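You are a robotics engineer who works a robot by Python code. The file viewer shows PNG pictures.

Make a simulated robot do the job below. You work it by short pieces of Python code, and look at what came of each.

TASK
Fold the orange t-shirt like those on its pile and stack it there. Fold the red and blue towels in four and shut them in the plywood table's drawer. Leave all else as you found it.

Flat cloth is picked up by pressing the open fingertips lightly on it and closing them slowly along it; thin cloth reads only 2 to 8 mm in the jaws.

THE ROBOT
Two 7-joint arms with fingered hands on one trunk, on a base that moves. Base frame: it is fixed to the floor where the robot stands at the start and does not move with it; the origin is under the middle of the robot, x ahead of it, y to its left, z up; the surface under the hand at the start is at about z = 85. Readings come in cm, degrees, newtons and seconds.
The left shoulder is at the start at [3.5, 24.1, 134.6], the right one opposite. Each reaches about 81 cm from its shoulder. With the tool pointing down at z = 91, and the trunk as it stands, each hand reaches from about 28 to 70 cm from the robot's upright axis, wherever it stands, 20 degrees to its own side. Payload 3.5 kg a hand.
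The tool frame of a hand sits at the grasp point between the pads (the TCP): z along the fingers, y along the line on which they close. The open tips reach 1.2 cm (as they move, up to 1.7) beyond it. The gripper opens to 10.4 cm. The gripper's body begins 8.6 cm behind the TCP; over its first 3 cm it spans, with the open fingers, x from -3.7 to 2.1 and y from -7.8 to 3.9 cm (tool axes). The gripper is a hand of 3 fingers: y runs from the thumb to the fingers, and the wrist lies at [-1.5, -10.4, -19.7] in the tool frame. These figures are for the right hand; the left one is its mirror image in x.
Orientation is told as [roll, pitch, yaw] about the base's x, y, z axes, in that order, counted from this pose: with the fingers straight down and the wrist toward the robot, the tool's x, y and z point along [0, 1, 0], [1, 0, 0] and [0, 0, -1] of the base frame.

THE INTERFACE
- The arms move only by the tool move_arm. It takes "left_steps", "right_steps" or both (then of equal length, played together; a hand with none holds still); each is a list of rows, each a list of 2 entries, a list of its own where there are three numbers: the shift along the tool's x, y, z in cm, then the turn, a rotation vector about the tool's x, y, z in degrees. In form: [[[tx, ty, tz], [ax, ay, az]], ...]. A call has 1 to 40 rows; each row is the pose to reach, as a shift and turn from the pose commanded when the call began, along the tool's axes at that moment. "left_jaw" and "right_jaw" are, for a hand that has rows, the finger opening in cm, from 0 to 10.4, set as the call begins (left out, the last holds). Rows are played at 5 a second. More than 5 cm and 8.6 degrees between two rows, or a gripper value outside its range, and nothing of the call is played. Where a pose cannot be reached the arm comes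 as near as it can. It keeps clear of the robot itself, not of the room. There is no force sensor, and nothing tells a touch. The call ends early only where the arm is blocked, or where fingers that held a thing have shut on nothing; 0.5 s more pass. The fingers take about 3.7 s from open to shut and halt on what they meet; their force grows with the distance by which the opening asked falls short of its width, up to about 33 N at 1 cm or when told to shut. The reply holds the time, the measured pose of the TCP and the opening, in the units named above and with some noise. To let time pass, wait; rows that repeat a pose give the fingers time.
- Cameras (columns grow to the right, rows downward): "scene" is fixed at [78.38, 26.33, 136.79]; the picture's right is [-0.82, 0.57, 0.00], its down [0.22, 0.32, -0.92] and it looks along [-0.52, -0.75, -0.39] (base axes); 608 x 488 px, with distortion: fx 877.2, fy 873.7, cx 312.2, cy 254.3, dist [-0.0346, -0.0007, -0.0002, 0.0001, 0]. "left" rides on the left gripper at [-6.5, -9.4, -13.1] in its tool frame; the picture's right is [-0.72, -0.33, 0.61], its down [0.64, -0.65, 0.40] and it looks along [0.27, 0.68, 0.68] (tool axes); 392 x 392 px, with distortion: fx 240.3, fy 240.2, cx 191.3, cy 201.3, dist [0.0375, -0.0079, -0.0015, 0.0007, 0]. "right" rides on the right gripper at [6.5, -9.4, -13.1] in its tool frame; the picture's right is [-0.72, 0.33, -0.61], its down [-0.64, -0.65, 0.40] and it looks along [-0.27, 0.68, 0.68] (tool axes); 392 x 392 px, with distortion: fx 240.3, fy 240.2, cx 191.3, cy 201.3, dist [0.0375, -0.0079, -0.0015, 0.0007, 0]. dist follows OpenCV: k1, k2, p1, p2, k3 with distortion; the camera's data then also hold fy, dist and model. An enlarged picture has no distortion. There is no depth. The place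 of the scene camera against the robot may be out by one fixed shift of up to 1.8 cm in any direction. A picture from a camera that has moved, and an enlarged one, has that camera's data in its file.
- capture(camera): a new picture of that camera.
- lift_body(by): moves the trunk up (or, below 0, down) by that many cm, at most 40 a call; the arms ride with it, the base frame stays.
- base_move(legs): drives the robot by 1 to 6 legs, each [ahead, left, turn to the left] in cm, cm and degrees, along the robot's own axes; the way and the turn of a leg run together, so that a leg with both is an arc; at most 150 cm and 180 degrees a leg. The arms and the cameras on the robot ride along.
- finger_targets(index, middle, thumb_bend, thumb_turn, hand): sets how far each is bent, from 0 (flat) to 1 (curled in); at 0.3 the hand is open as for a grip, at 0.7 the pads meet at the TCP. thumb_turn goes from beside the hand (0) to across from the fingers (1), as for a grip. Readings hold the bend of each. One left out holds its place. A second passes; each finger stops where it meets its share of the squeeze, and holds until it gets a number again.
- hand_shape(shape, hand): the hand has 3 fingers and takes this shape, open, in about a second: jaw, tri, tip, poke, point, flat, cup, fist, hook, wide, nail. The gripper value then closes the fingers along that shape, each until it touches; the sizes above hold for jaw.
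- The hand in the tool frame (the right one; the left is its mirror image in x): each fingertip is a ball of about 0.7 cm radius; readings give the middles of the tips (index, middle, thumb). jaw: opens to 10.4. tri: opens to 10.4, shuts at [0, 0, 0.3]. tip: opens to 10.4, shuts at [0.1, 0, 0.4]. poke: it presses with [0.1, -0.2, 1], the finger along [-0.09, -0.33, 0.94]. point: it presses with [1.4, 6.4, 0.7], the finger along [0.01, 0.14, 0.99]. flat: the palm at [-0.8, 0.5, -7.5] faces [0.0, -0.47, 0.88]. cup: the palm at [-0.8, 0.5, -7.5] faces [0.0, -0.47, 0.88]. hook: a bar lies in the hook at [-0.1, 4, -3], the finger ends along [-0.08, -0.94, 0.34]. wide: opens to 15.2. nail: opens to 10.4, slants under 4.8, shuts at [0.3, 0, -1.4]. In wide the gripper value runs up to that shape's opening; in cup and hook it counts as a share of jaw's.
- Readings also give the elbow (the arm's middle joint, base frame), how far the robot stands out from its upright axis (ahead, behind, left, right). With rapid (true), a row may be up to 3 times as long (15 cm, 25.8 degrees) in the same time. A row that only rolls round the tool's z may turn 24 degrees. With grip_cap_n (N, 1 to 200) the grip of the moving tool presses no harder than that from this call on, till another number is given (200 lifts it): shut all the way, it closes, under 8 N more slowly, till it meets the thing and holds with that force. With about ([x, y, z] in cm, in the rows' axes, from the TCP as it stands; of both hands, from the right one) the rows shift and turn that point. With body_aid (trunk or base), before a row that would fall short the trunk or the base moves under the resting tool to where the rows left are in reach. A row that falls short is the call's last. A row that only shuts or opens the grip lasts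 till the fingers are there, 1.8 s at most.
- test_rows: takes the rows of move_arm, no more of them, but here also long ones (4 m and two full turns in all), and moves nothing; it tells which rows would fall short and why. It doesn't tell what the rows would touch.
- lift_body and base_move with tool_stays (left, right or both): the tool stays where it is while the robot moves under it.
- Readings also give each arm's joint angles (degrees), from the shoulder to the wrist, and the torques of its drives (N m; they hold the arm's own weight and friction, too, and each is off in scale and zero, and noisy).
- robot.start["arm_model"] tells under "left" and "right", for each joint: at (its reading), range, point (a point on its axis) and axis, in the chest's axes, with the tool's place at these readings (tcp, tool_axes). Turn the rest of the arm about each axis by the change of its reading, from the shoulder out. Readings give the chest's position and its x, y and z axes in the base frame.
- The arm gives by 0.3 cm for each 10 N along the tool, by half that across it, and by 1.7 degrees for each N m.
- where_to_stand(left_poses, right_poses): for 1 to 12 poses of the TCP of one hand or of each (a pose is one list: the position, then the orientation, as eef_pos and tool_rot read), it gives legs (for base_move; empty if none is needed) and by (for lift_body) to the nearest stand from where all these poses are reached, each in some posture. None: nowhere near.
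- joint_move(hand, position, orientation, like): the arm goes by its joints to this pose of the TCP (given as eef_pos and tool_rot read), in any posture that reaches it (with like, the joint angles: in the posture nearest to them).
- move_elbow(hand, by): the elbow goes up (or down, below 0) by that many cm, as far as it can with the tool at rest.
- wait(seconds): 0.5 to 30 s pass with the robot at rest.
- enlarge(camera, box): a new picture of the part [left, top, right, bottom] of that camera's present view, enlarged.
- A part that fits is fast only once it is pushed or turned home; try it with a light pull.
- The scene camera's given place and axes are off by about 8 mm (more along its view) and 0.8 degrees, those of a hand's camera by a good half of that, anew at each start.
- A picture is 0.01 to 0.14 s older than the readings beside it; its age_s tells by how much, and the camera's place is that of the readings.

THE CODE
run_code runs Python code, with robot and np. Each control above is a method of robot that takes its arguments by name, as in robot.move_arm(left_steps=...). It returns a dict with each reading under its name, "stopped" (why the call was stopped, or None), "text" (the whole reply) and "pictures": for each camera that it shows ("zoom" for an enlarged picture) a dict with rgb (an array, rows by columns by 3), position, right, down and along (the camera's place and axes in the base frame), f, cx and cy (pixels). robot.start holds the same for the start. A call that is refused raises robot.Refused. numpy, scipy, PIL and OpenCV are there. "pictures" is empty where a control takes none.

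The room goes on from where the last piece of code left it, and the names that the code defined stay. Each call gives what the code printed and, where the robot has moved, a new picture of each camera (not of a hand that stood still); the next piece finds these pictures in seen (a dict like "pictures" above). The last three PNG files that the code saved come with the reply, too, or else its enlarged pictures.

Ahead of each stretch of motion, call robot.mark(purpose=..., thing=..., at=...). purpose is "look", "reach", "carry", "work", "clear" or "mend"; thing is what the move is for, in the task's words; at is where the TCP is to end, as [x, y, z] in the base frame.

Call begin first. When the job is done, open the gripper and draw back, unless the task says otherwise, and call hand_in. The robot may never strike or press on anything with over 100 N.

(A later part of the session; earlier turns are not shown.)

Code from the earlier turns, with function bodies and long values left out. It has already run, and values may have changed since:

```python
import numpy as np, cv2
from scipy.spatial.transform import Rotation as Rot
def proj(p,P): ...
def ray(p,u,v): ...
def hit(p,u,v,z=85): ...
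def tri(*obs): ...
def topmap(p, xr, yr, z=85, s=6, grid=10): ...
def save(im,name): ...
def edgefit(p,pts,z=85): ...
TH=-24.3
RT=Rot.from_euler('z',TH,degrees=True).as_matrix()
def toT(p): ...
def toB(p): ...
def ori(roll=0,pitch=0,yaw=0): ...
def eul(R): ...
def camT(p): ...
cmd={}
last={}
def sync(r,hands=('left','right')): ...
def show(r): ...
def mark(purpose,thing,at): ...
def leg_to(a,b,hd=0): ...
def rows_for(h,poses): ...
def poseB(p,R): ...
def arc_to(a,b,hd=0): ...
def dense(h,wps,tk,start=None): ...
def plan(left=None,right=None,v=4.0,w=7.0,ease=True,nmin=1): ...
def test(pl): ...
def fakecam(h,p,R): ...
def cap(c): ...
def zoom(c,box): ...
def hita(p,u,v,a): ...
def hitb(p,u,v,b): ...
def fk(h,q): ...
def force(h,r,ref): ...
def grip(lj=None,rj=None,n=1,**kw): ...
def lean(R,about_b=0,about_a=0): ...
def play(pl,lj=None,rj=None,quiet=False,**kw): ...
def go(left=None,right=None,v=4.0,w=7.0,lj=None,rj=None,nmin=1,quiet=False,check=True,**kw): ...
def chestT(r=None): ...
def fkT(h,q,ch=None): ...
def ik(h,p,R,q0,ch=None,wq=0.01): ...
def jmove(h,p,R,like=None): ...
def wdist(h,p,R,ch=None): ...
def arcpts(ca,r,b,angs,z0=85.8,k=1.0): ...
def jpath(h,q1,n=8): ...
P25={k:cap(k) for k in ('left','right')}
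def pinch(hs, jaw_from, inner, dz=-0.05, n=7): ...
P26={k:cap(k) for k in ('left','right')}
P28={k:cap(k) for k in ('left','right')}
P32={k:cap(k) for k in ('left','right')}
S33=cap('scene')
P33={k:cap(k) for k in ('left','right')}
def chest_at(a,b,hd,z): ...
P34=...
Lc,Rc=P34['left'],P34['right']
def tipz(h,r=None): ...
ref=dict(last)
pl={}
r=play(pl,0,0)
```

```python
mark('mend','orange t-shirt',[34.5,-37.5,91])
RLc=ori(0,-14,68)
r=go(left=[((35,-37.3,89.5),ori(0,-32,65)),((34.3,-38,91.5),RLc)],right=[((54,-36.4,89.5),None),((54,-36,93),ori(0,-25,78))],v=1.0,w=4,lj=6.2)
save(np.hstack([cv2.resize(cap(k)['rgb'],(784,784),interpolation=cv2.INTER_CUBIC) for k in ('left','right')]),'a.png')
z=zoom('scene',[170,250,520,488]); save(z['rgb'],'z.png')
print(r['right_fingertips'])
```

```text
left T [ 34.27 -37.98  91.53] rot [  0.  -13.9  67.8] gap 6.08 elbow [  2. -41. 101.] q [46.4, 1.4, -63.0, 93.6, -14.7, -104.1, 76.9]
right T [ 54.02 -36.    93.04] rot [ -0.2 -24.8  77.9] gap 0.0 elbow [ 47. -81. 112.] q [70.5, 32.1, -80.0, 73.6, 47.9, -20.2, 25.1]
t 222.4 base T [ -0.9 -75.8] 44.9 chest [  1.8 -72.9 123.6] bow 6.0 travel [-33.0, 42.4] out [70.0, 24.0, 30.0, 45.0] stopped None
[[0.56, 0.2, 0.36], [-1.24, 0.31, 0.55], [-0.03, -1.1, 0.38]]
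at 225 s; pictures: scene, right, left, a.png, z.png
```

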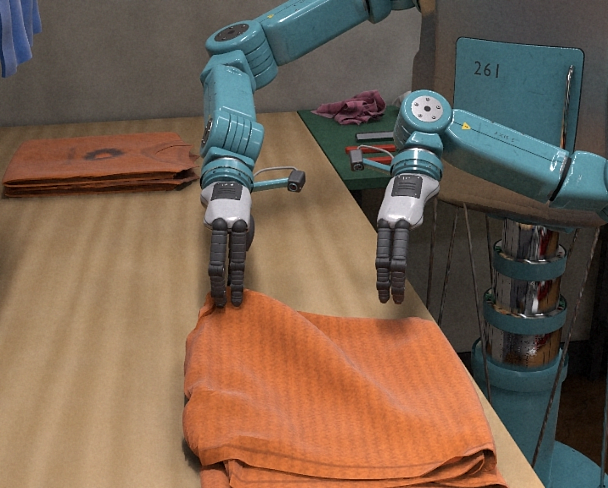

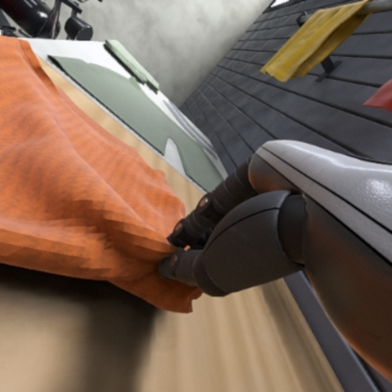

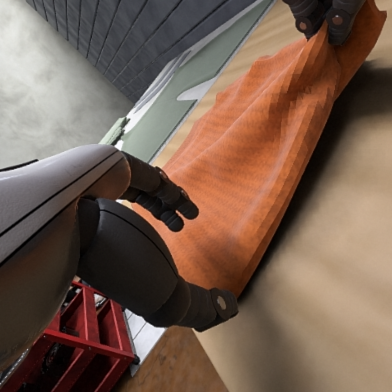

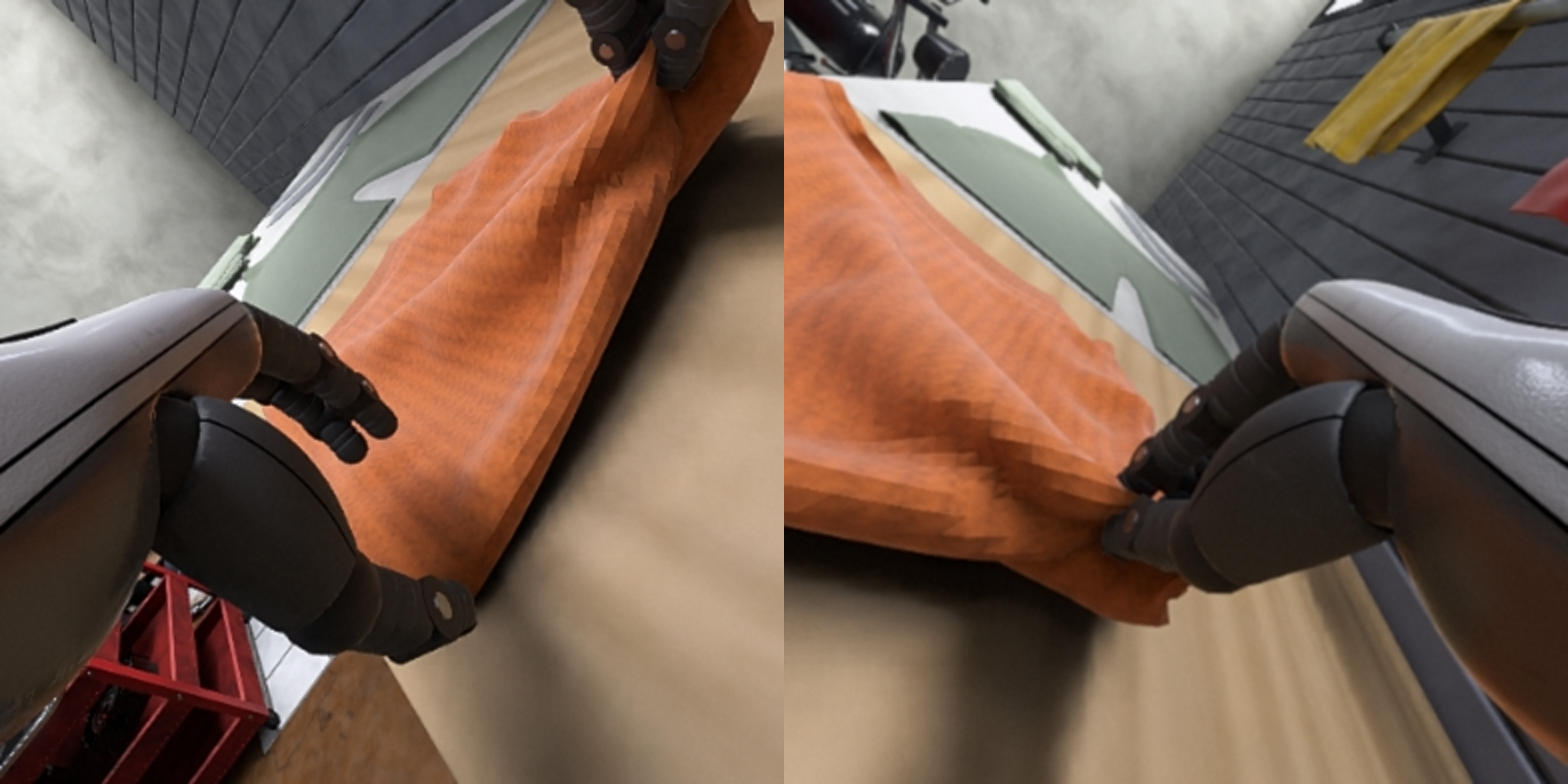

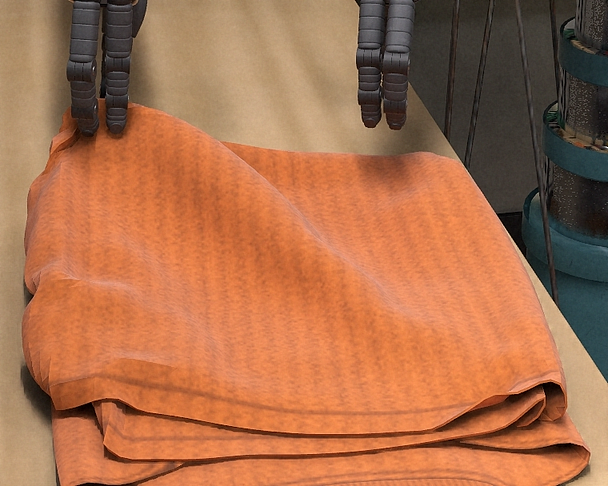

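```python
mark('mend','orange t-shirt',[34.3,-39,88.1])
RLc=ori(0,-42,66)
r=go(left=[((33.8,-40.3,88.5),RLc)],right=[((53.5,-36,98),ori(0,-25,78))],v=1.5,w=5,lj=5.0)
print(tipz('left'))
Pq={k:cap(k) for k in ('left','right')}
save(np.hstack([cv2.resize(Pq[k]['rgb'],(784,784),interpolation=cv2.INTER_CUBIC) for k in ('left','right')]),'a.png')
z=zoom('scene',[170,250,520,488]); save(z['rgb'],'z.png')
```

```text
left T [ 33.8  -40.28  88.54] rot [ -0.1 -42.1  66.2] gap 4.96 elbow [  0. -44.  99.] q [41.0, 0.6, -82.9, 84.8, -44.0, -101.6, 93.1]
right T [ 53.45 -36.02  98.03] rot [ -0.2 -24.8  77.9] gap 0.0 elbow [ 48. -81. 114.] q [74.3, 34.4, -77.9, 80.2, 49.2, -27.1, 26.4]
t 227.2 base T [ -0.9 -75.8] 44.9 chest [  1.8 -72.9 123.6] bow 6.0 travel [-33.0, 42.4] out [70.0, 24.0, 30.0, 46.0] stopped None
[[35.39, -38.14, 90.39], [33.89, -37.45, 90.35], [32.95, -42.35, 86.1]]
at 230 s; pictures: scene, right, left, a.png, z.png
```

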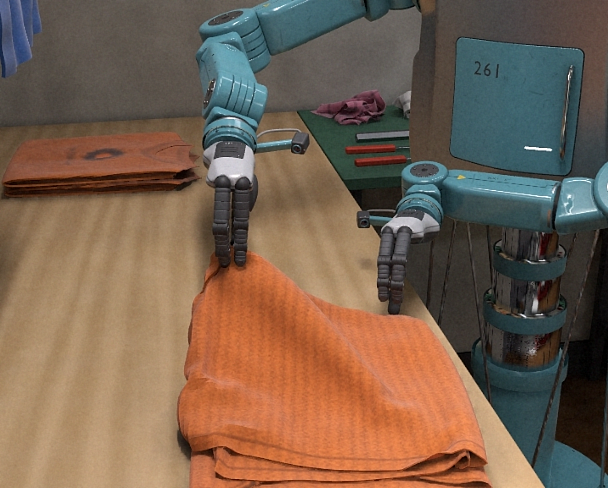

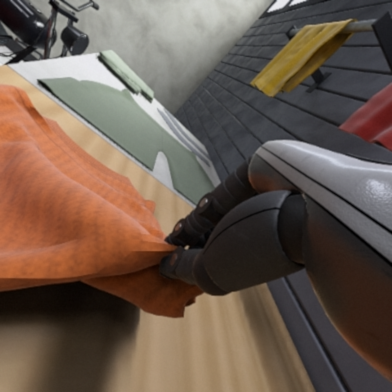

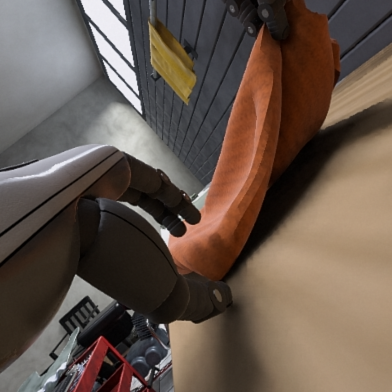

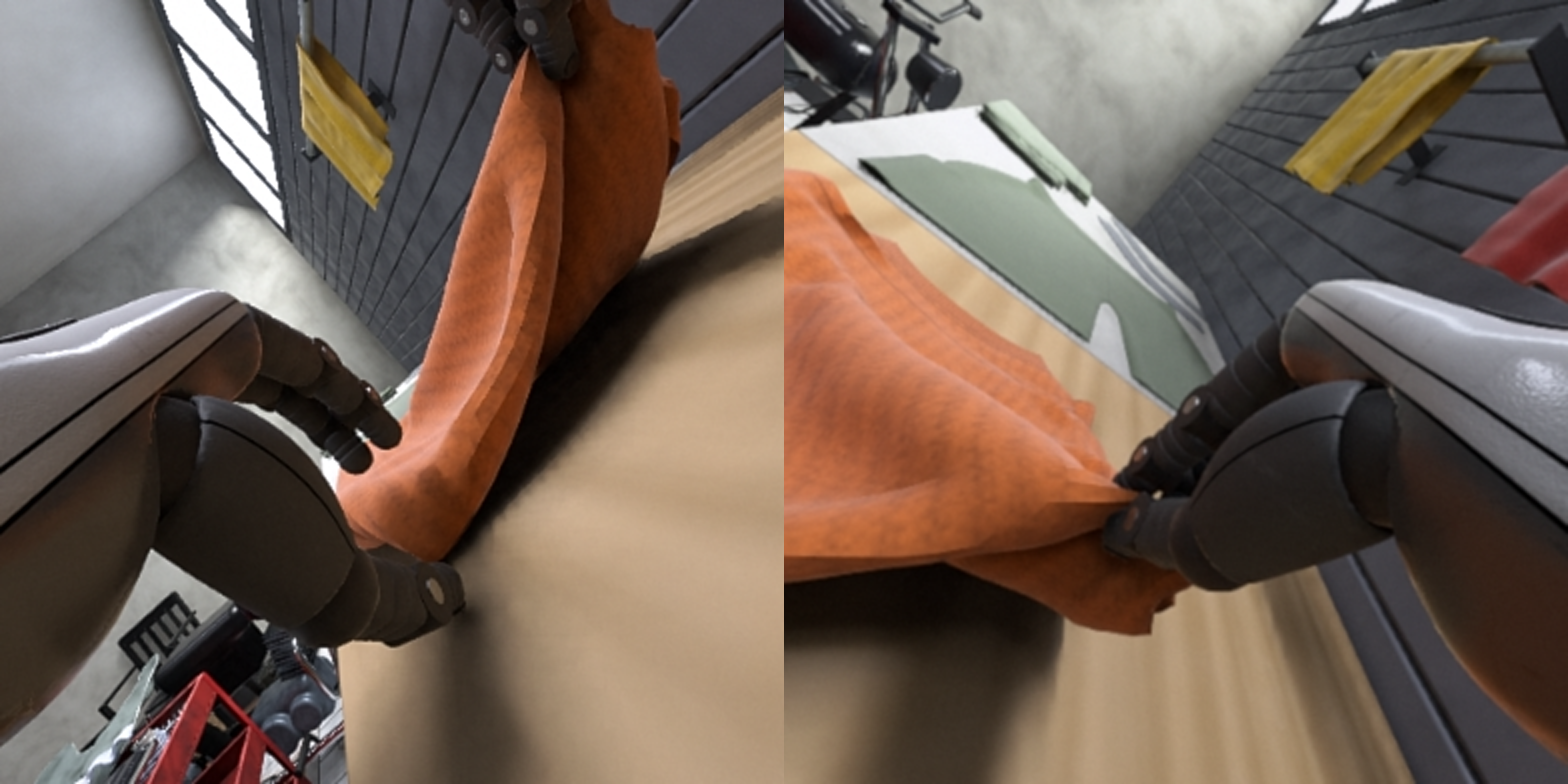

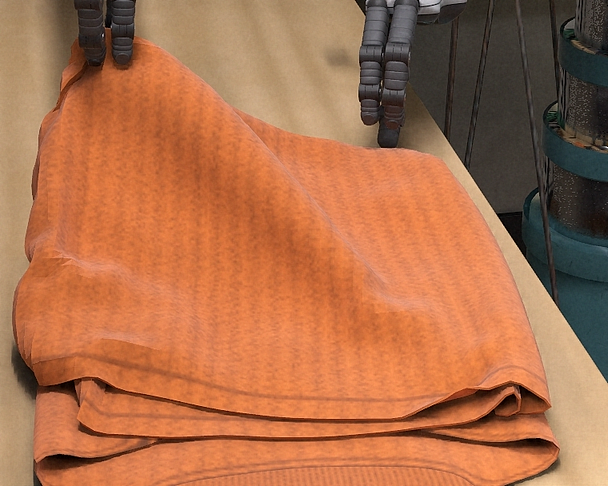

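```python
for b in (-36.5,-38,-39): print(b,[hitb(Pq['left'],*q,b).round(1).tolist() for q in [(222,280),(237,258),(250,235),(265,195),(275,170)]])
print('shadow',[hit(Pq['left'],*q,85.1).round(1).tolist() for q in [(222,283),(240,265),(270,235),(300,205)]])
Sq=cap('scene'); print([hit(Sq,*q,z).round(1).tolist() for q,z in [((424,321),87),((424,321),88),((490,487),85.6),((190,487),85.6)]])
z=zoom('left',[170,150,330,310]); save(cv2.resize(z['rgb'],(784,784)),'a.png')
```

```text
-36.5 [[33.7, -36.5, 84.1], [36.0, -36.5, 84.6], [38.3, -36.5, 85.2], [41.8, -36.5, 86.9], [44.1, -36.5, 87.9]]
-38 [[33.7, -38.0, 84.7], [35.8, -38.0, 85.1], [37.9, -38.0, 85.7], [41.2, -38.0, 87.2], [43.4, -38.0, 88.2]]
-39 [[33.7, -39.0, 85.1], [35.7, -39.0, 85.4], [37.7, -39.0, 86.0], [40.8, -39.0, 87.5], [42.9, -39.0, 88.4]]
shadow [[33.5, -39.5, 85.1], [35.4, -39.5, 85.1], [38.7, -39.6, 85.1], [42.2, -39.6, 85.1]]
[[29.7, -35.0, 87.0], [30.4, -33.2, 88.0], [32.7, -4.8, 85.6], [59.7, -9.9, 85.6]]
at 232 s; pictures: a.png
```

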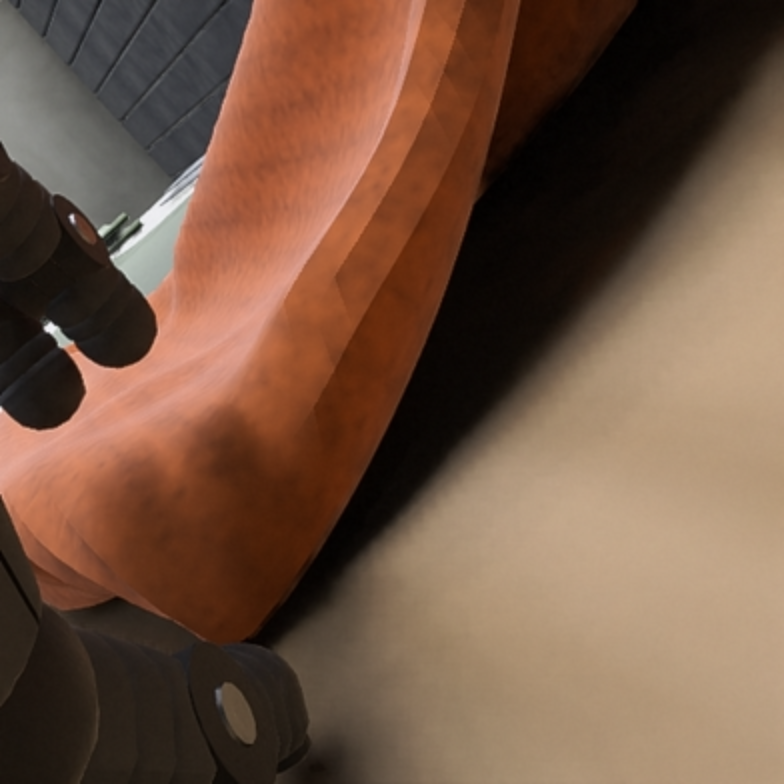

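```python
off=np.array([1.26,2.82,3.25])
mark('reach','orange t-shirt',np.array([36.3,-37.7,85.92])+off)
wp=[np.array(t)+off for t in [(37,-43.3,86.1),(41,-42.3,85.95),(41.3,-37.8,85.92),(36.3,-37.7,85.92)]]
r=go(left=[(p,None) for p in wp],v=1.5,lj=7.5)
print(tipz('left'))
z=zoom('left',[140,130,380,370]); save(cv2.resize(z['rgb'],(784,784)),'a.png')
```

```text
left T [ 37.57 -34.87  89.19] rot [ -0.1 -42.   66.2] gap 7.35 elbow [  3. -41. 102.] q [50.9, 0.7, -84.8, 76.0, -33.1, -95.6, 98.1]
right T [ 53.46 -36.02  98.01] rot [ -0.2 -24.8  77.9] gap 0.0 elbow [ 48. -81. 114.] q [74.3, 34.4, -78.0, 80.3, 49.2, -27.1, 26.4]
t 235.1 base T [ -0.9 -75.8] 44.9 chest [  1.8 -72.9 123.6] bow 6.0 travel [-33.0, 42.4] out [70.0, 24.0, 30.0, 46.0] stopped None
[[39.54, -31.79, 91.85], [37.95, -31.13, 91.85], [36.28, -37.84, 85.98]]
at 235 s; pictures: scene, left, a.png
```

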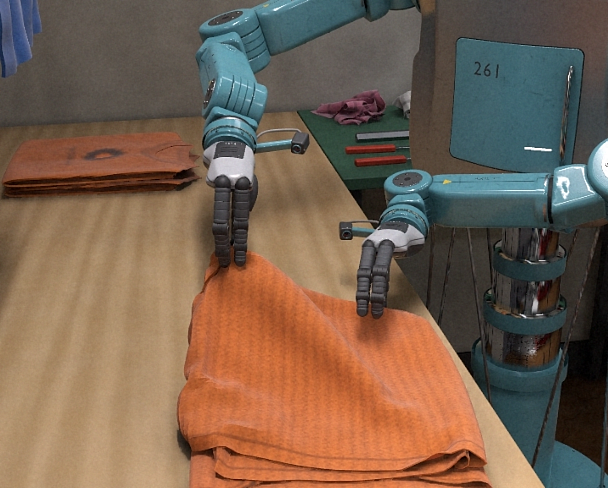

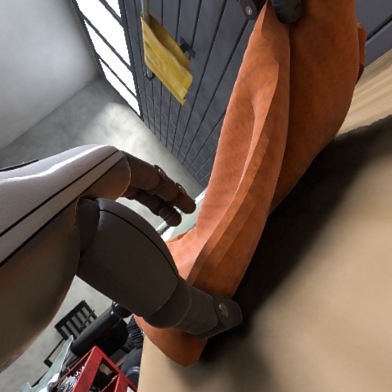

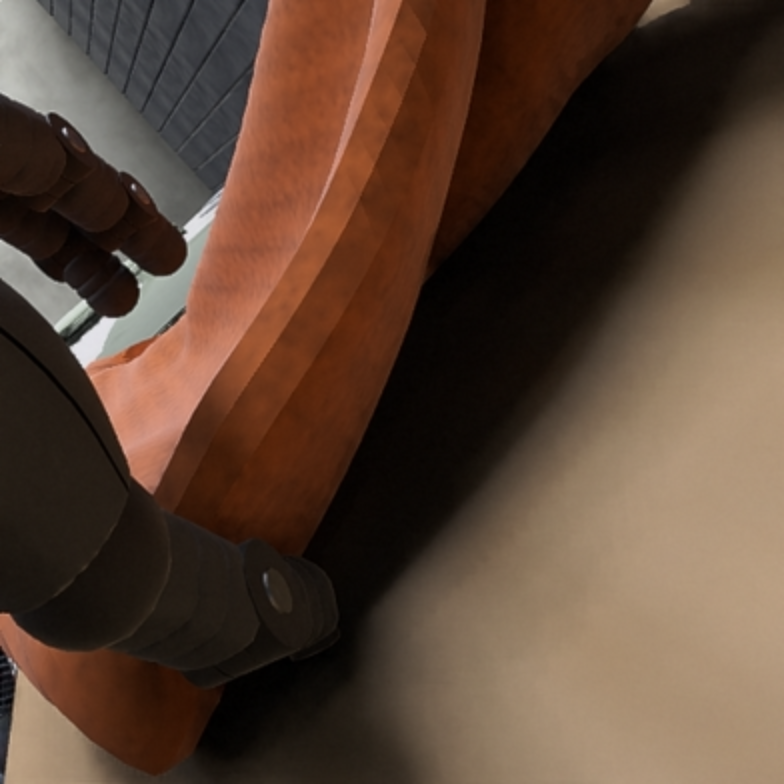

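```python
p,R=cmd['left']; tgt=np.array([36.8,-36.6,87.6])
mark('carry','orange t-shirt',[34.5,-36.4,99])
r=play({'left':[(p+(tgt-p)*np.clip((i+0.5)/13,0,1),R) for i in range(16)]},0,None,quiet=True)
print(r['left_fingertips'],r['left_finger_gap'])
r=go(left=[((36.3,-36.6,91),None),((34.6,-36.3,99),ori(0,-28,68))],right=[((53.5,-36,98.3),None),((53.7,-36,99),None)],v=2)
print(r['left_fingertips'])
Pq={k:cap(k) for k in ('left','right')}
save(np.hstack([cv2.resize(Pq[k]['rgb'],(784,784),interpolation=cv2.INTER_CUBIC) for k in ('left','right')]),'a.png')
```

```text
[[-0.67, 0.29, 0.43], [0.99, 0.43, 0.5], [0.0, -1.41, 0.41]] 0.0
left T [ 34.6  -36.29  99.04] rot [  0.  -28.2  67.9] gap 0.0 elbow [  3. -38. 104.] q [55.5, 3.8, -70.8, 99.8, -19.2, -111.0, 78.7]
right T [ 53.69 -35.99  99.02] rot [ -0.2 -24.7  77.9] gap 0.0 elbow [ 48. -81. 115.] q [75.6, 34.7, -78.0, 80.5, 51.0, -27.9, 25.6]
t 243.6 base T [ -0.9 -75.8] 44.9 chest [  1.8 -72.9 123.6] bow 6.0 travel [-33.0, 42.4] out [70.0, 24.0, 30.0, 46.0] stopped None
[[-0.7, 0.25, 0.37], [0.99, 0.43, 0.5], [0.0, -1.41, 0.41]]
at 244 s; pictures: scene, right, left, a.png
```

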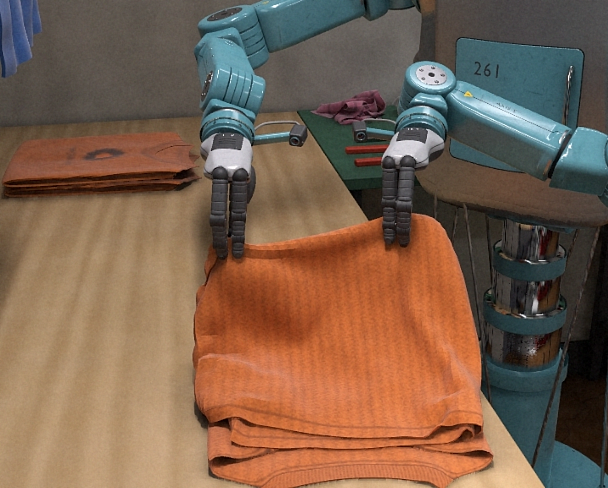

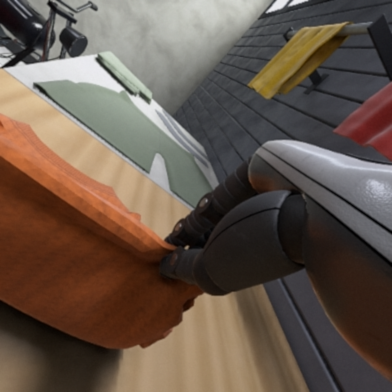

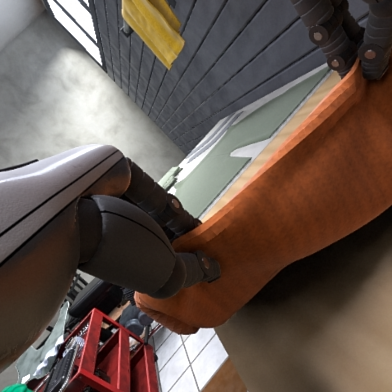

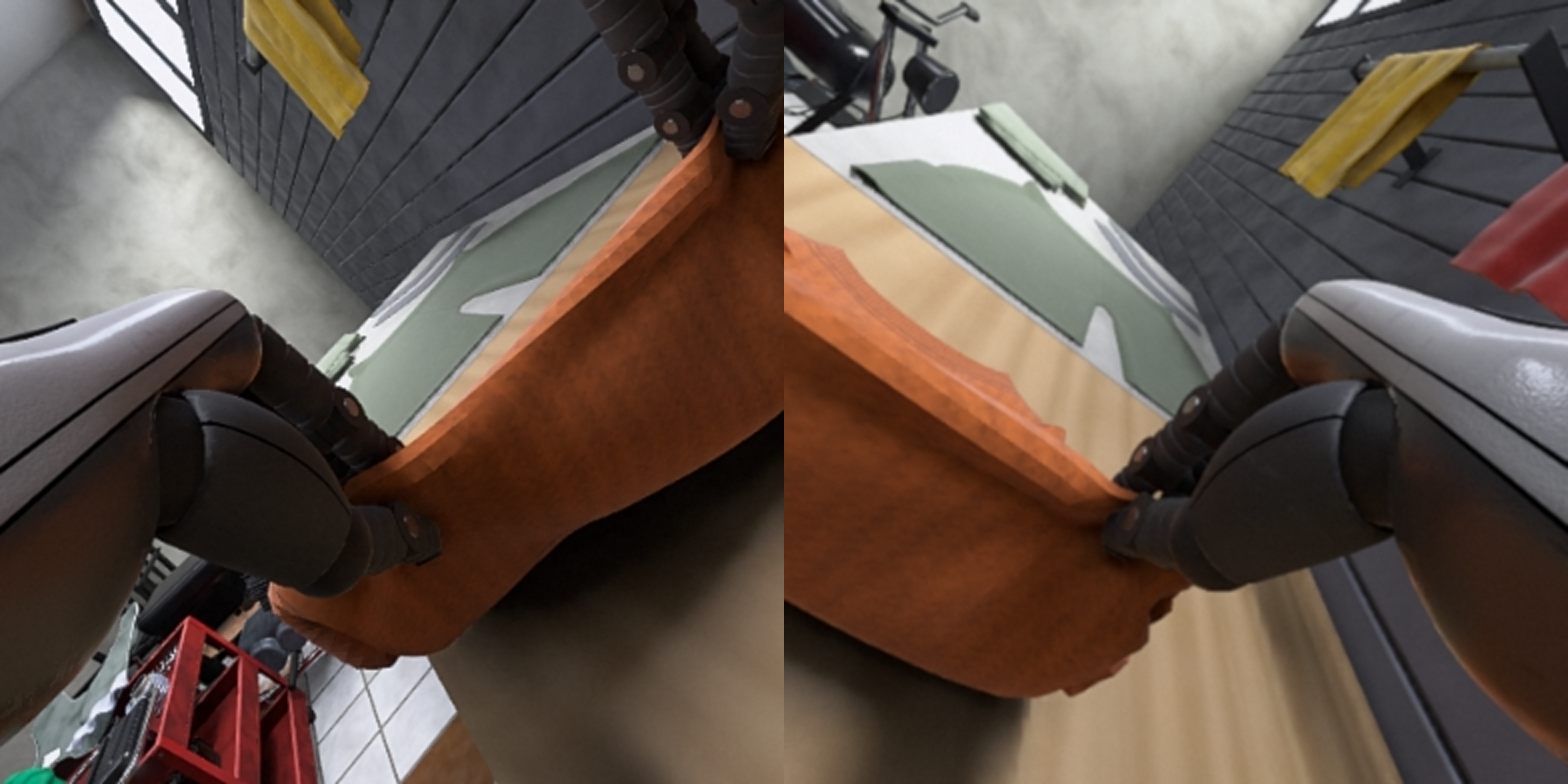

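```python
def baseT(r=None):
    r=r or last; x,y,hd=r['robot x, y, heading']; p=toT([x,y,0]); return p[0],p[1],hd-TH
def remap(p,R,frm,to):
    Q=Rot.from_euler('z',to[2]-frm[2],degrees=True).as_matrix()
    return np.array([to[0],to[1],0])+Q@(np.asarray(p,float)-np.array([frm[0],frm[1],0])),Q@R
PB=(6.5,-81,-14)
Lp=remap((50,-105.5,126.8),ori(0,-42,-24),PB,baseT()); Rp=remap((50,-124.5,128.6),ori(0,-42,-12),PB,baseT())
print(Lp[0].round(1),eul(Lp[1]).round(),Rp[0].round(1),eul(Rp[1]).round())
Lw=[((35,-36,116),ori(0,-40,62)),Lp]; Rw=[((54,-37.5,117.5),ori(0,-38,74)),Rp]
print(test(plan(left=Lw,right=Rw,v=3.2)))
```

```text
[ 42.5 -51.2 126.8] [ -0. -42.  35.] [ 58.8 -61.1 128.6] [ -0. -42.  47.]
every row is in reach
left fingertips at the last pose, as now bent (base frame): [[18.2, -64.8, 126.6], [18.1, -63.1, 126.7], [16.9, -64.3, 125.6]]
right fingertips at the last pose, as now bent (base frame): [[28.6, -79.1, 128.5], [29.2, -80.7, 128.4], [28.0, -80.0, 127.7]]
at 244 s; pictures: scene
```

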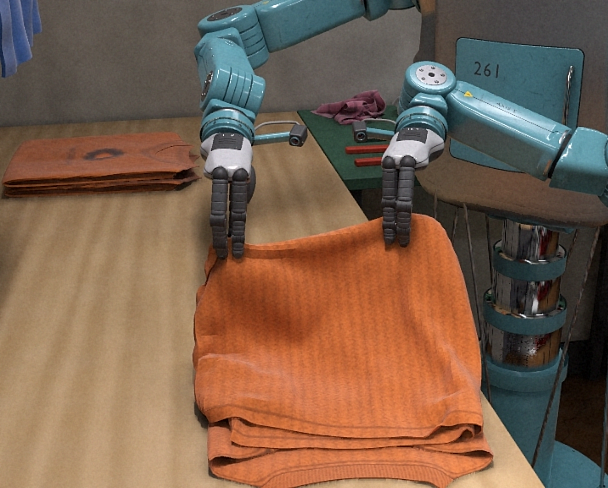

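```python
mark('carry','orange t-shirt',Rp[0])
r=go(left=Lw,right=Rw,v=3.0)
z=zoom('scene',[130,0,480,290])
```

```text
left T [ 42.5  -51.19 126.76] rot [  0.  -41.9  35.1] gap 0.0 elbow [ 12. -39. 124.] q [96.1, -8.9, -69.0, 103.2, 11.3, -106.1, 71.8]
right T [ 58.72 -60.99 128.64] rot [ -0.1 -41.9  47. ] gap 0.0 elbow [  47. -102.  124.] q [88.9, 76.9, -52.9, 128.3, 46.7, -62.6, 54.9]
t 247.8 base T [ -0.9 -75.8] 44.9 chest [  1.8 -72.9 123.6] bow 6.0 travel [-33.0, 42.4] out [54.0, 24.0, 30.0, 60.0] stopped None
at 249 s; pictures: scene, right, left, 426_zoom.png
```

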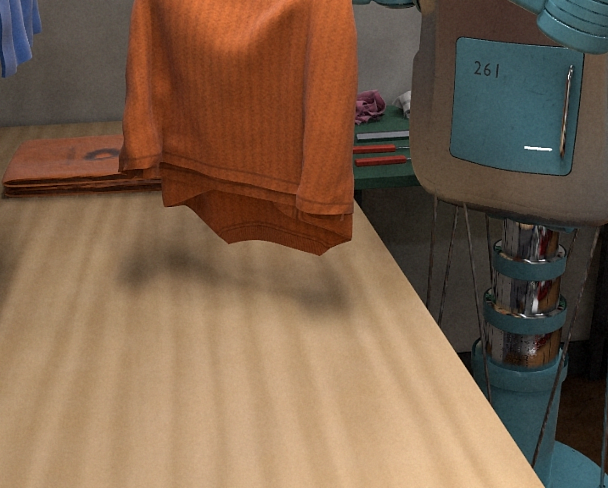

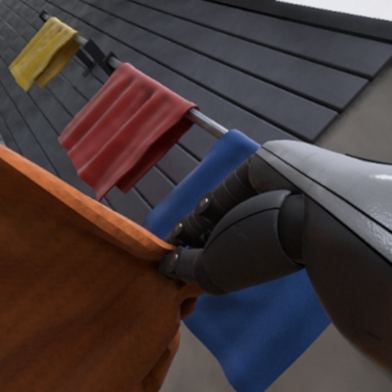

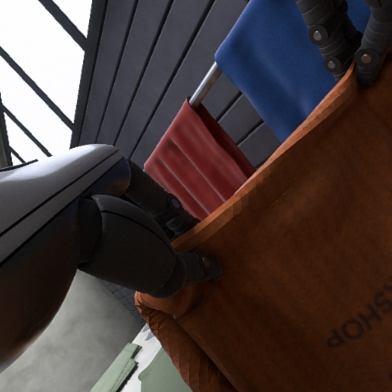

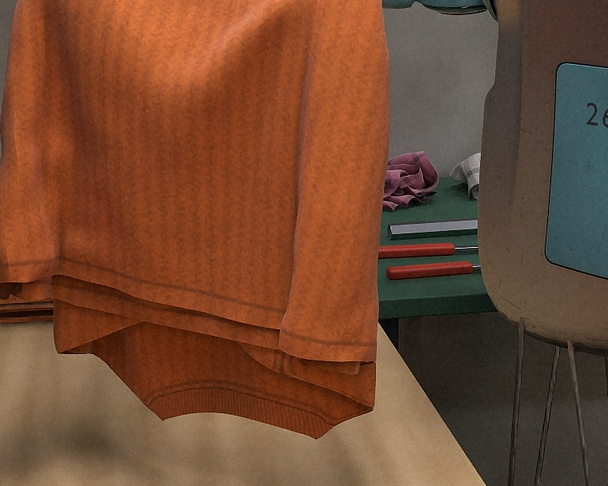

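```python
PT1={k:cap(k) for k in ('left','right')}; Sq=cap('scene')
def hitplane(p,u,v,p0,n):
    o,d=ray(p,u,v); return o+d*((np.asarray(p0)-o)@n)/(d@n)
pL,pR=cmd['left'][0],cmd['right'][0]; dd=pR-pL; n=np.array([-dd[1],dd[0],0]); n/=np.linalg.norm(n)
print([hitplane(Sq,*q,pL+[-0.7,2.3,0],n).round(1).tolist() for q in [(229,243),(321,254),(165,205),(352,240),(121,170),(352,212)]])
mark('carry','orange t-shirt',[50,-124.5,128.6])
r=robot.base_move(legs=[arc_to(*PB)]); sync(r); show(r); print(r['text'].split('right_elbow')[1][-330:])
Sq=cap('scene'); Pq={k:cap(k) for k in ('left','right')}
```

```text
[[51.6, -54.8, 91.0], [40.1, -47.9, 91.4], [59.8, -59.8, 95.3], [36.5, -45.7, 94.0], [65.5, -63.2, 99.6], [36.5, -45.8, 97.8]]
left T [  49.9  -104.99  126.78] rot [ -0.  -41.9 -23.5] gap 0.0 elbow [ 45. -73. 124.] q [96.1, -8.9, -68.9, 103.3, 11.2, -106.1, 71.7]
right T [  49.99 -123.97  128.63] rot [ -0.1 -41.9 -11.5] gap 0.0 elbow [   9. -136.  124.] q [88.9, 77.0, -52.9, 128.3, 46.7, -62.6, 54.9]
t 253.5 base T [  6.7 -80.6] -13.7 chest [ 10.1 -81.6 123.6] bow 6.0 travel [-33.1, 42.4] out [54.0, 24.0, 30.0, 60.0] stopped None
: [-48.0, -127.2, 124.0]
trunk travel left (down, up): [-33.1, 42.4]
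robot x, y, heading: [-27.05, -76.23, -38.0]
stands out: [54.0, 24.0, 30.0, 60.0]
chest position: [-24.36, -78.56, 123.65]
chest axes: [[0.7853, -0.6103, -0.1041], [0.6136, 0.7896, -0.0001], [0.0822, -0.0638, 0.9946]]
at 255 s; pictures: scene, right, left
```

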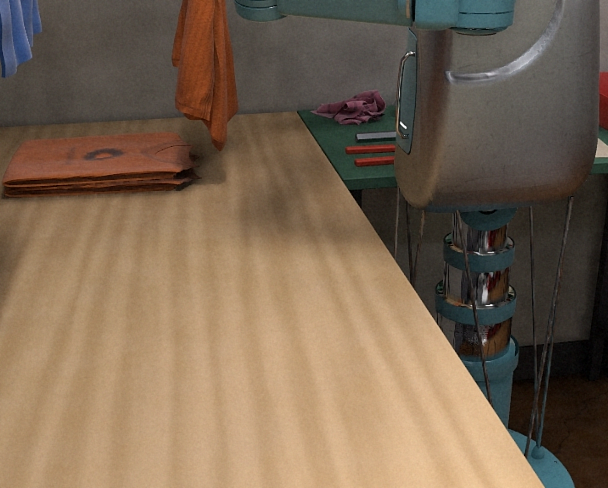

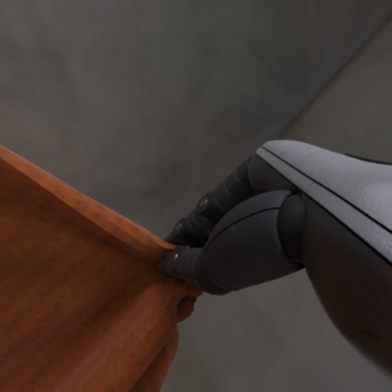

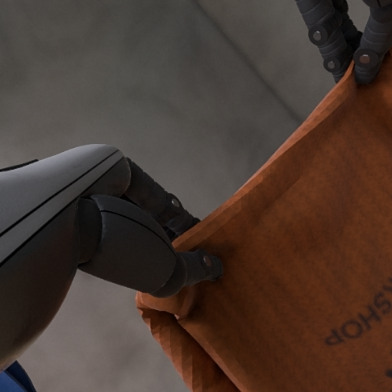

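```python
pts=np.array([[89,-100.5,88],[57.7,-100.1,88],[53.5,-105.2,88.2],[53.8,-119.7,88],[57.2,-127.6,88],[88.3,-127.7,88],[57.7,-96.8,85.5]])
def overlay(p,pts,box,s=6,col=(0,255,0)):
    im=cv2.resize(np.ascontiguousarray(p['rgb'][box[1]:box[3],box[0]:box[2]]),None,fx=s,fy=s,interpolation=cv2.INTER_CUBIC)
    for uv in proj(p,pts): cv2.circle(im,(int((uv[0]-box[0]+.5)*s),int((uv[1]-box[1]+.5)*s)),4,col,1)
    return im
save(overlay(P33['left'],pts,(140,85,260,205),7),'a.png')
z=zoom('scene',[0,20,290,252]); save(overlay(z,pts,(0,0,608,486),2),'b.png')
print([hit(Sq,*q,85).round(1) for q in [(197,182),(225,180),(215,150)]])
```

```text
[array([  53.4, -100.2,   85. ]), array([  48.1, -100.4,   85. ]), array([  48.4, -120.7,   85. ])]
at 256 s; pictures: a.png, b.png
```

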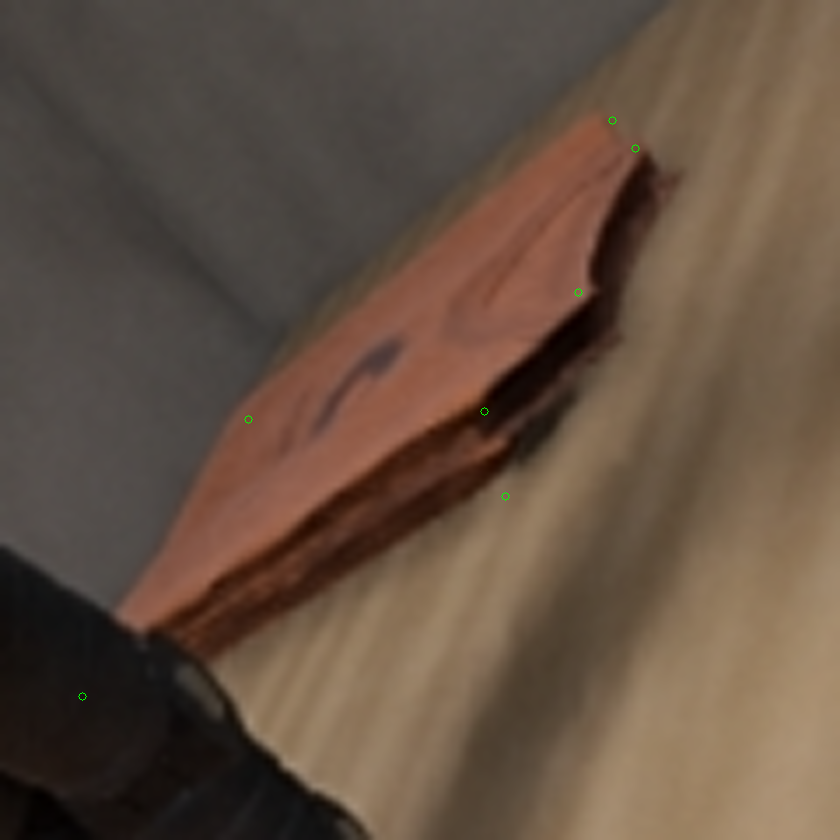

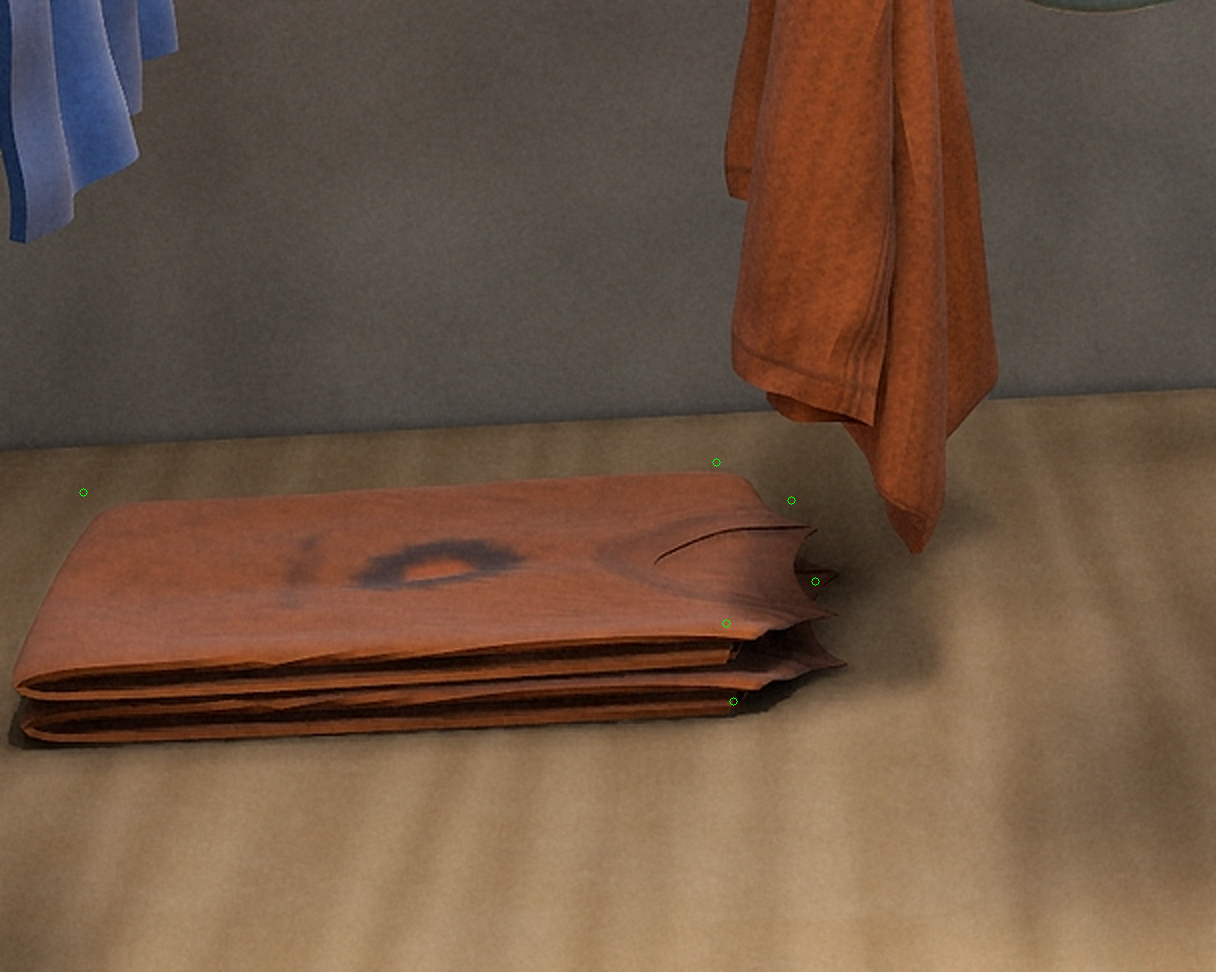

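```python
c,C=chestT()
sil=[(412,2),(405,40),(398,100),(396,150),(398,185),(408,203)]
for b in (-74,-80):
    Q=np.array([hitb(Sq,*q,b) for q in sil]); loc=(Q-c)@C
    print(b,Q.round(1).tolist())
    for z in (111.6,109,107):
        c2,C2=chest_at(6.7,-80.6,-13.7,z); print('  ',z,(c2+loc@C2.T)[:,[0,2]].round(1).tolist())
print('edge',[hit(Sq,*q,85).round(1) for q in [(381,238),(352,195)]])
print('back',[hitb(Sq,*q,-84).round(1) for q in [(598,100),(570,200)]])
```

```text
-74 [[21.2, -74.0, 120.1], [22.1, -74.0, 114.5], [22.8, -74.0, 105.2], [22.9, -74.0, 97.1], [22.3, -74.0, 91.2], [20.5, -74.0, 88.0]]
   111.6 [[24.6, 107.1], [24.9, 101.4], [24.7, 92.1], [23.8, 84.1], [22.6, 78.2], [20.5, 75.2]]
   109 [[25.4, 104.3], [25.5, 98.6], [25.0, 89.3], [24.0, 81.3], [22.6, 75.5], [20.4, 72.5]]
   107 [[25.9, 102.1], [25.9, 96.4], [25.3, 87.2], [24.1, 79.2], [22.6, 73.4], [20.4, 70.5]]
-80 [[19.4, -80.0, 119.3], [20.3, -80.0, 113.4], [21.1, -80.0, 103.8], [21.1, -80.0, 95.3], [20.5, -80.0, 89.1], [18.6, -80.0, 85.7]]
   111.6 [[22.7, 106.4], [23.0, 100.4], [22.7, 90.7], [21.9, 82.3], [20.6, 76.2], [18.4, 73.0]]
   109 [[23.4, 103.6], [23.6, 97.6], [23.1, 87.9], [22.0, 79.5], [20.6, 73.5], [18.3, 70.4]]
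   107 [[24.0, 101.4], [24.0, 95.5], [23.3, 85.8], [22.1, 77.4], [20.6, 71.4], [18.2, 68.3]]
edge [array([ 26.8, -67. ,  85. ]), array([ 26.7, -87.8,  85. ])]
back [array([-16.6, -84. , 101.3]), array([-13.5, -84. ,  82.8])]
at 256 s; pictures: none, as the robot has not moved
```

```python
G=P25['left']; G2=P26['left']; G3=P28['left']
print('green corner top',tri((G,204,68),(G3,217,131)),hit(G,204,68,85),hit(G2,181,83,85),hit(G3,217,131,85))
print([hit(G3,*q,85).round(1) for q in [(260,90),(330,25)]],[hit(G,*q,85).round(1) for q in [(240,35),(265,8)]])
# trunk width from the left camera's earlier view of the trunk
save(np.hstack([cv2.resize(G['rgb'][:130,140:330],None,fx=3,fy=3),cv2.resize(G3['rgb'][20:150,170:360],None,fx=3,fy=3)]),'a.png')
c,C=chest_at(1.9,-69.9,19.6,123.6)
for px in [(428,30),(428,150),(435,195)]:
    o,d=ray(S33,*px); 
    for xf in (10,14):
        X=hitplane(S33,*px,c+C[:,0]*xf,C[:,0]); print(px,xf,((X-c)@C).round(1))
for px in [(440,40),(523,55),(440,170),(522,185)]: print('panel',((hitplane(S33,*px,c+C[:,0]*14.5,C[:,0])-c)@C).round(1))
```

```text
green corner top (array([  25.92777815, -117.0611588 ,   75.54519043]), [0.39, 0.39]) [ 26.85626679 -97.78514799  85.        ] [ 26.25834494 -99.85576508  85.        ] [ 25.54833586 -99.30292757  85.        ]
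[array([  8.7, -98.9,  85. ]), array([-13.5, -97.5,  85. ])] [array([ 20.5, -96.9,  85. ]), array([ 16.2, -97.2,  85. ])]
(428, 30) 10 [ 10.  -11.2  -7.1]
(428, 30) 14 [14.  -5.9 -5.6]
(428, 150) 10 [ 10.  -12.3 -27.1]
(428, 150) 14 [ 14.   -6.9 -24.6]
(435, 195) 10 [ 10.  -10.8 -34.7]
(435, 195) 14 [ 14.   -5.5 -31.9]
panel [14.5 -2.4 -6.5]
panel [14.5 14.9 -5.9]
panel [ 14.5  -3.3 -26.8]
panel [ 14.5  15.  -23.9]
at 256 s; pictures: a.png
```

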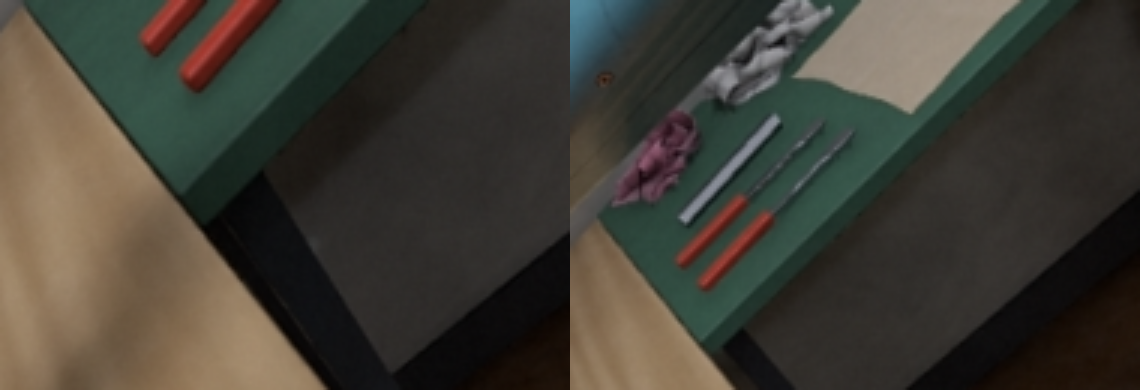

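```python
mark('carry','orange t-shirt',[55,-126.2,125.8])
r=robot.base_move(legs=[arc_to(6.6,-78.3,-13.7)]); sync(r); show(r)
RLp=ori(0,-42,-26); RRp=ori(0,-42,-13)
r=go(left=[((53.5,-107.2,125.4),RLp),((56,-107.2,124.0),RLp)],right=[((53.5,-126.2,127.0),RRp),((56,-126.2,125.6),RRp)],v=1.3)
z=zoom('scene',[0,20,290,252]); save(cv2.resize(z['rgb'],None,fx=2,fy=2),'b.png')
```

```text
left T [  49.76 -102.75  126.74] rot [ -0.  -41.9 -23.5] gap 0.0 elbow [ 44. -70. 124.] q [96.1, -8.9, -68.9, 103.3, 11.2, -106.1, 71.7]
right T [  49.84 -121.73  128.59] rot [  0.  -41.9 -11.6] gap 0.0 elbow [   8. -133.  124.] q [88.9, 77.0, -52.9, 128.3, 46.7, -62.6, 54.9]
t 257.5 base T [  6.4 -78.5] -13.6 chest [ 10.  -79.4 123.6] bow 6.0 travel [-33.1, 42.4] out [54.0, 24.0, 30.0, 60.0] stopped None
left T [  55.97 -107.07  124.01] rot [  0.1 -41.8 -25.9] gap 0.0 elbow [ 44. -70. 129.] q [105.2, -7.0, -83.8, 87.8, 20.9, -84.8, 83.4]
right T [  55.96 -126.13  125.58] rot [ -0.  -42.  -12.9] gap 0.0 elbow [  11. -133.  123.] q [84.0, 71.5, -56.6, 114.1, 39.9, -52.5, 51.6]
t 260.4 base T [  6.4 -78.5] -13.6 chest [  9.9 -79.3 123.8] bow 5.9 travel [-33.1, 42.4] out [61.0, 24.0, 30.0, 59.0] stopped None
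at 261 s; pictures: scene, right, left, b.png
```

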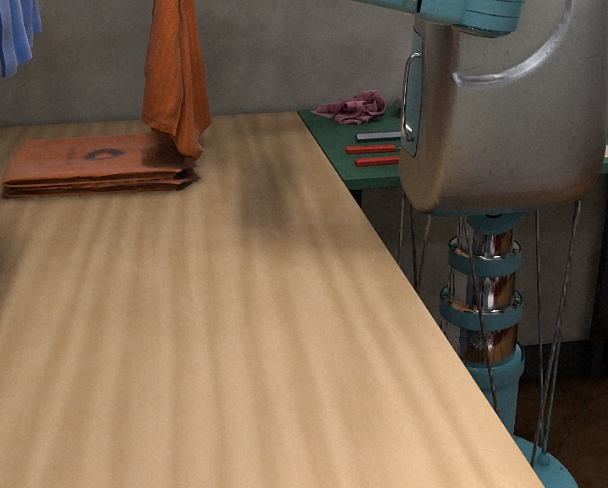

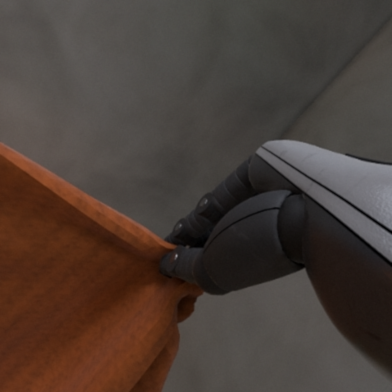

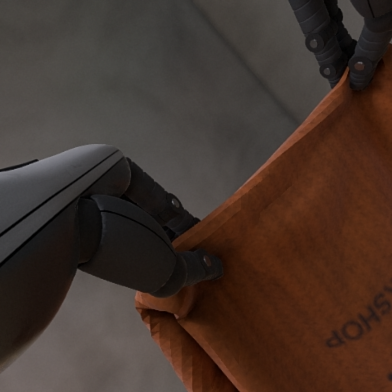

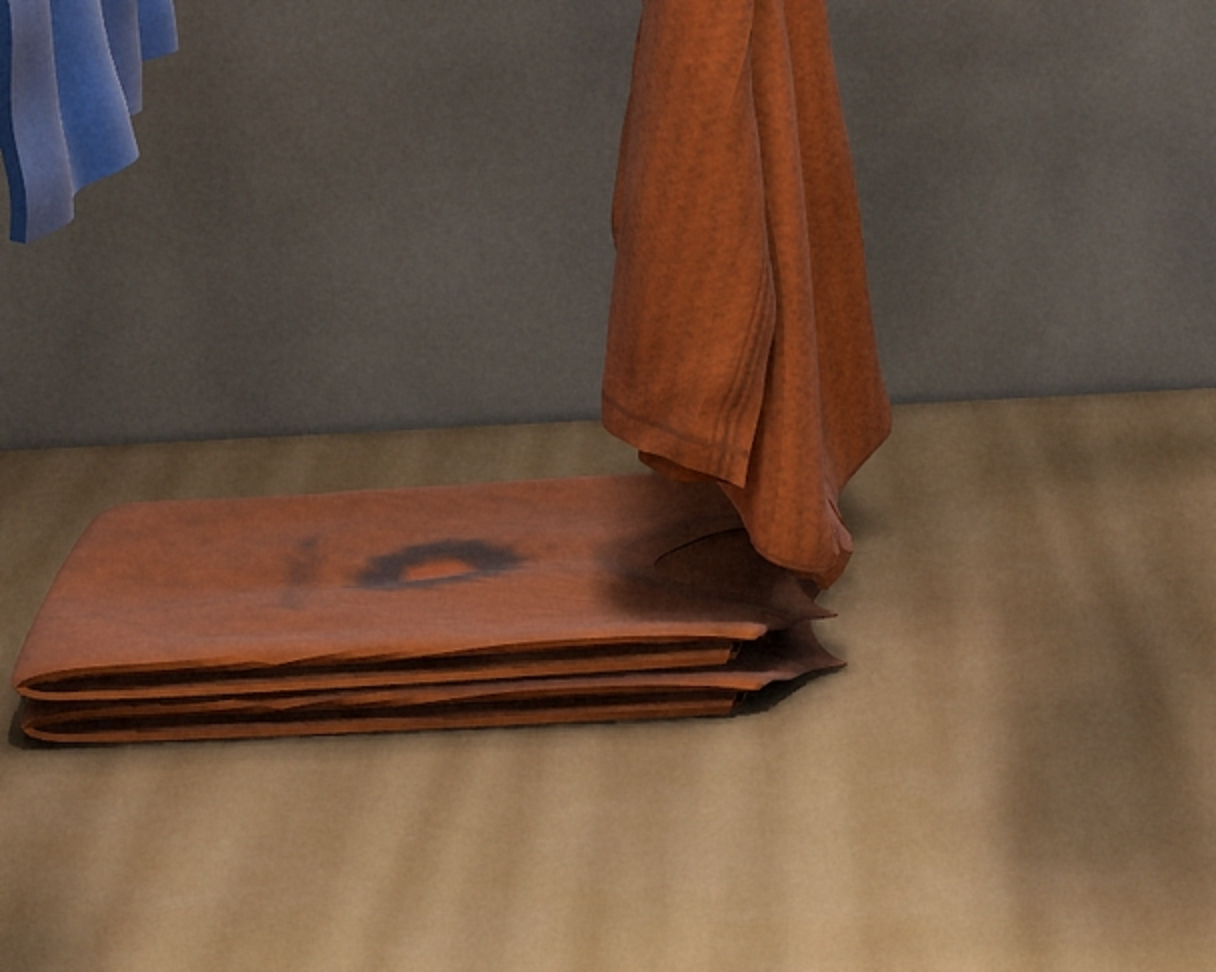

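```python
Sq=cap('scene')
print('shadow then',[hit(Sq,*q,85).round(1) for q in [(125,275),(170,258),(345,305),(235,272)]])
# right hand shadows while it hovered at known places
print('pile top-left edge',[hit(z,*q,88.3).round(1) for q in [(330,321),(380,315),(417,307),(408,265),(370,238)]])
print('shadow now',[hit(z,*q,88.3).round(1) for q in [(310,303),(345,306),(300,275)]])
print('shirt tip',[hit(z,411,295,zz).round(1) for zz in (88,88.5,89,90)])
for b in (-99,-101,-103,-105): print(b,hitb(z,372,243,b).round(1),hitb(z,302,215,b).round(1),hitb(z,390,282,b).round(1))
```

```text
shadow then [array([ 66.1, -60.1,  85. ]), array([ 59.6, -65.1,  85. ]), array([ 37.4, -45. ,  85. ]), array([ 50.6, -58.3,  85. ])]
pile top-left edge [array([ 60.6, -96.9,  88.3]), array([ 56.3, -97.8,  88.3]), array([ 53. , -99.6,  88.3]), array([  52.9, -113.1,   88.3]), array([  56.1, -123.6,   88.3])]
shadow now [array([  62.3, -102.5,   88.3]), array([  59.2, -101. ,   88.3]), array([  63.1, -111.6,   88.3])]
shirt tip [array([  53.2, -104.3,   88. ]), array([  53.3, -102.7,   88.5]), array([  53.4, -101. ,   89. ]), array([ 53.5, -97.7,  90. ])]
-99 [ 56.6 -99.   94.5] [ 62.3 -99.   97.2] [ 55.2 -99.   90.9]
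-101 [  56.5 -101.    93.9] [  62.4 -101.    96.7] [  55.2 -101.    90.3]
-103 [  56.5 -103.    93.4] [  62.4 -103.    96.2] [  55.1 -103.    89.7]
-105 [  56.4 -105.    92.8] [  62.4 -105.    95.7] [  55.  -105.    89.1]
at 262 s; pictures: none, as the robot has not moved
```

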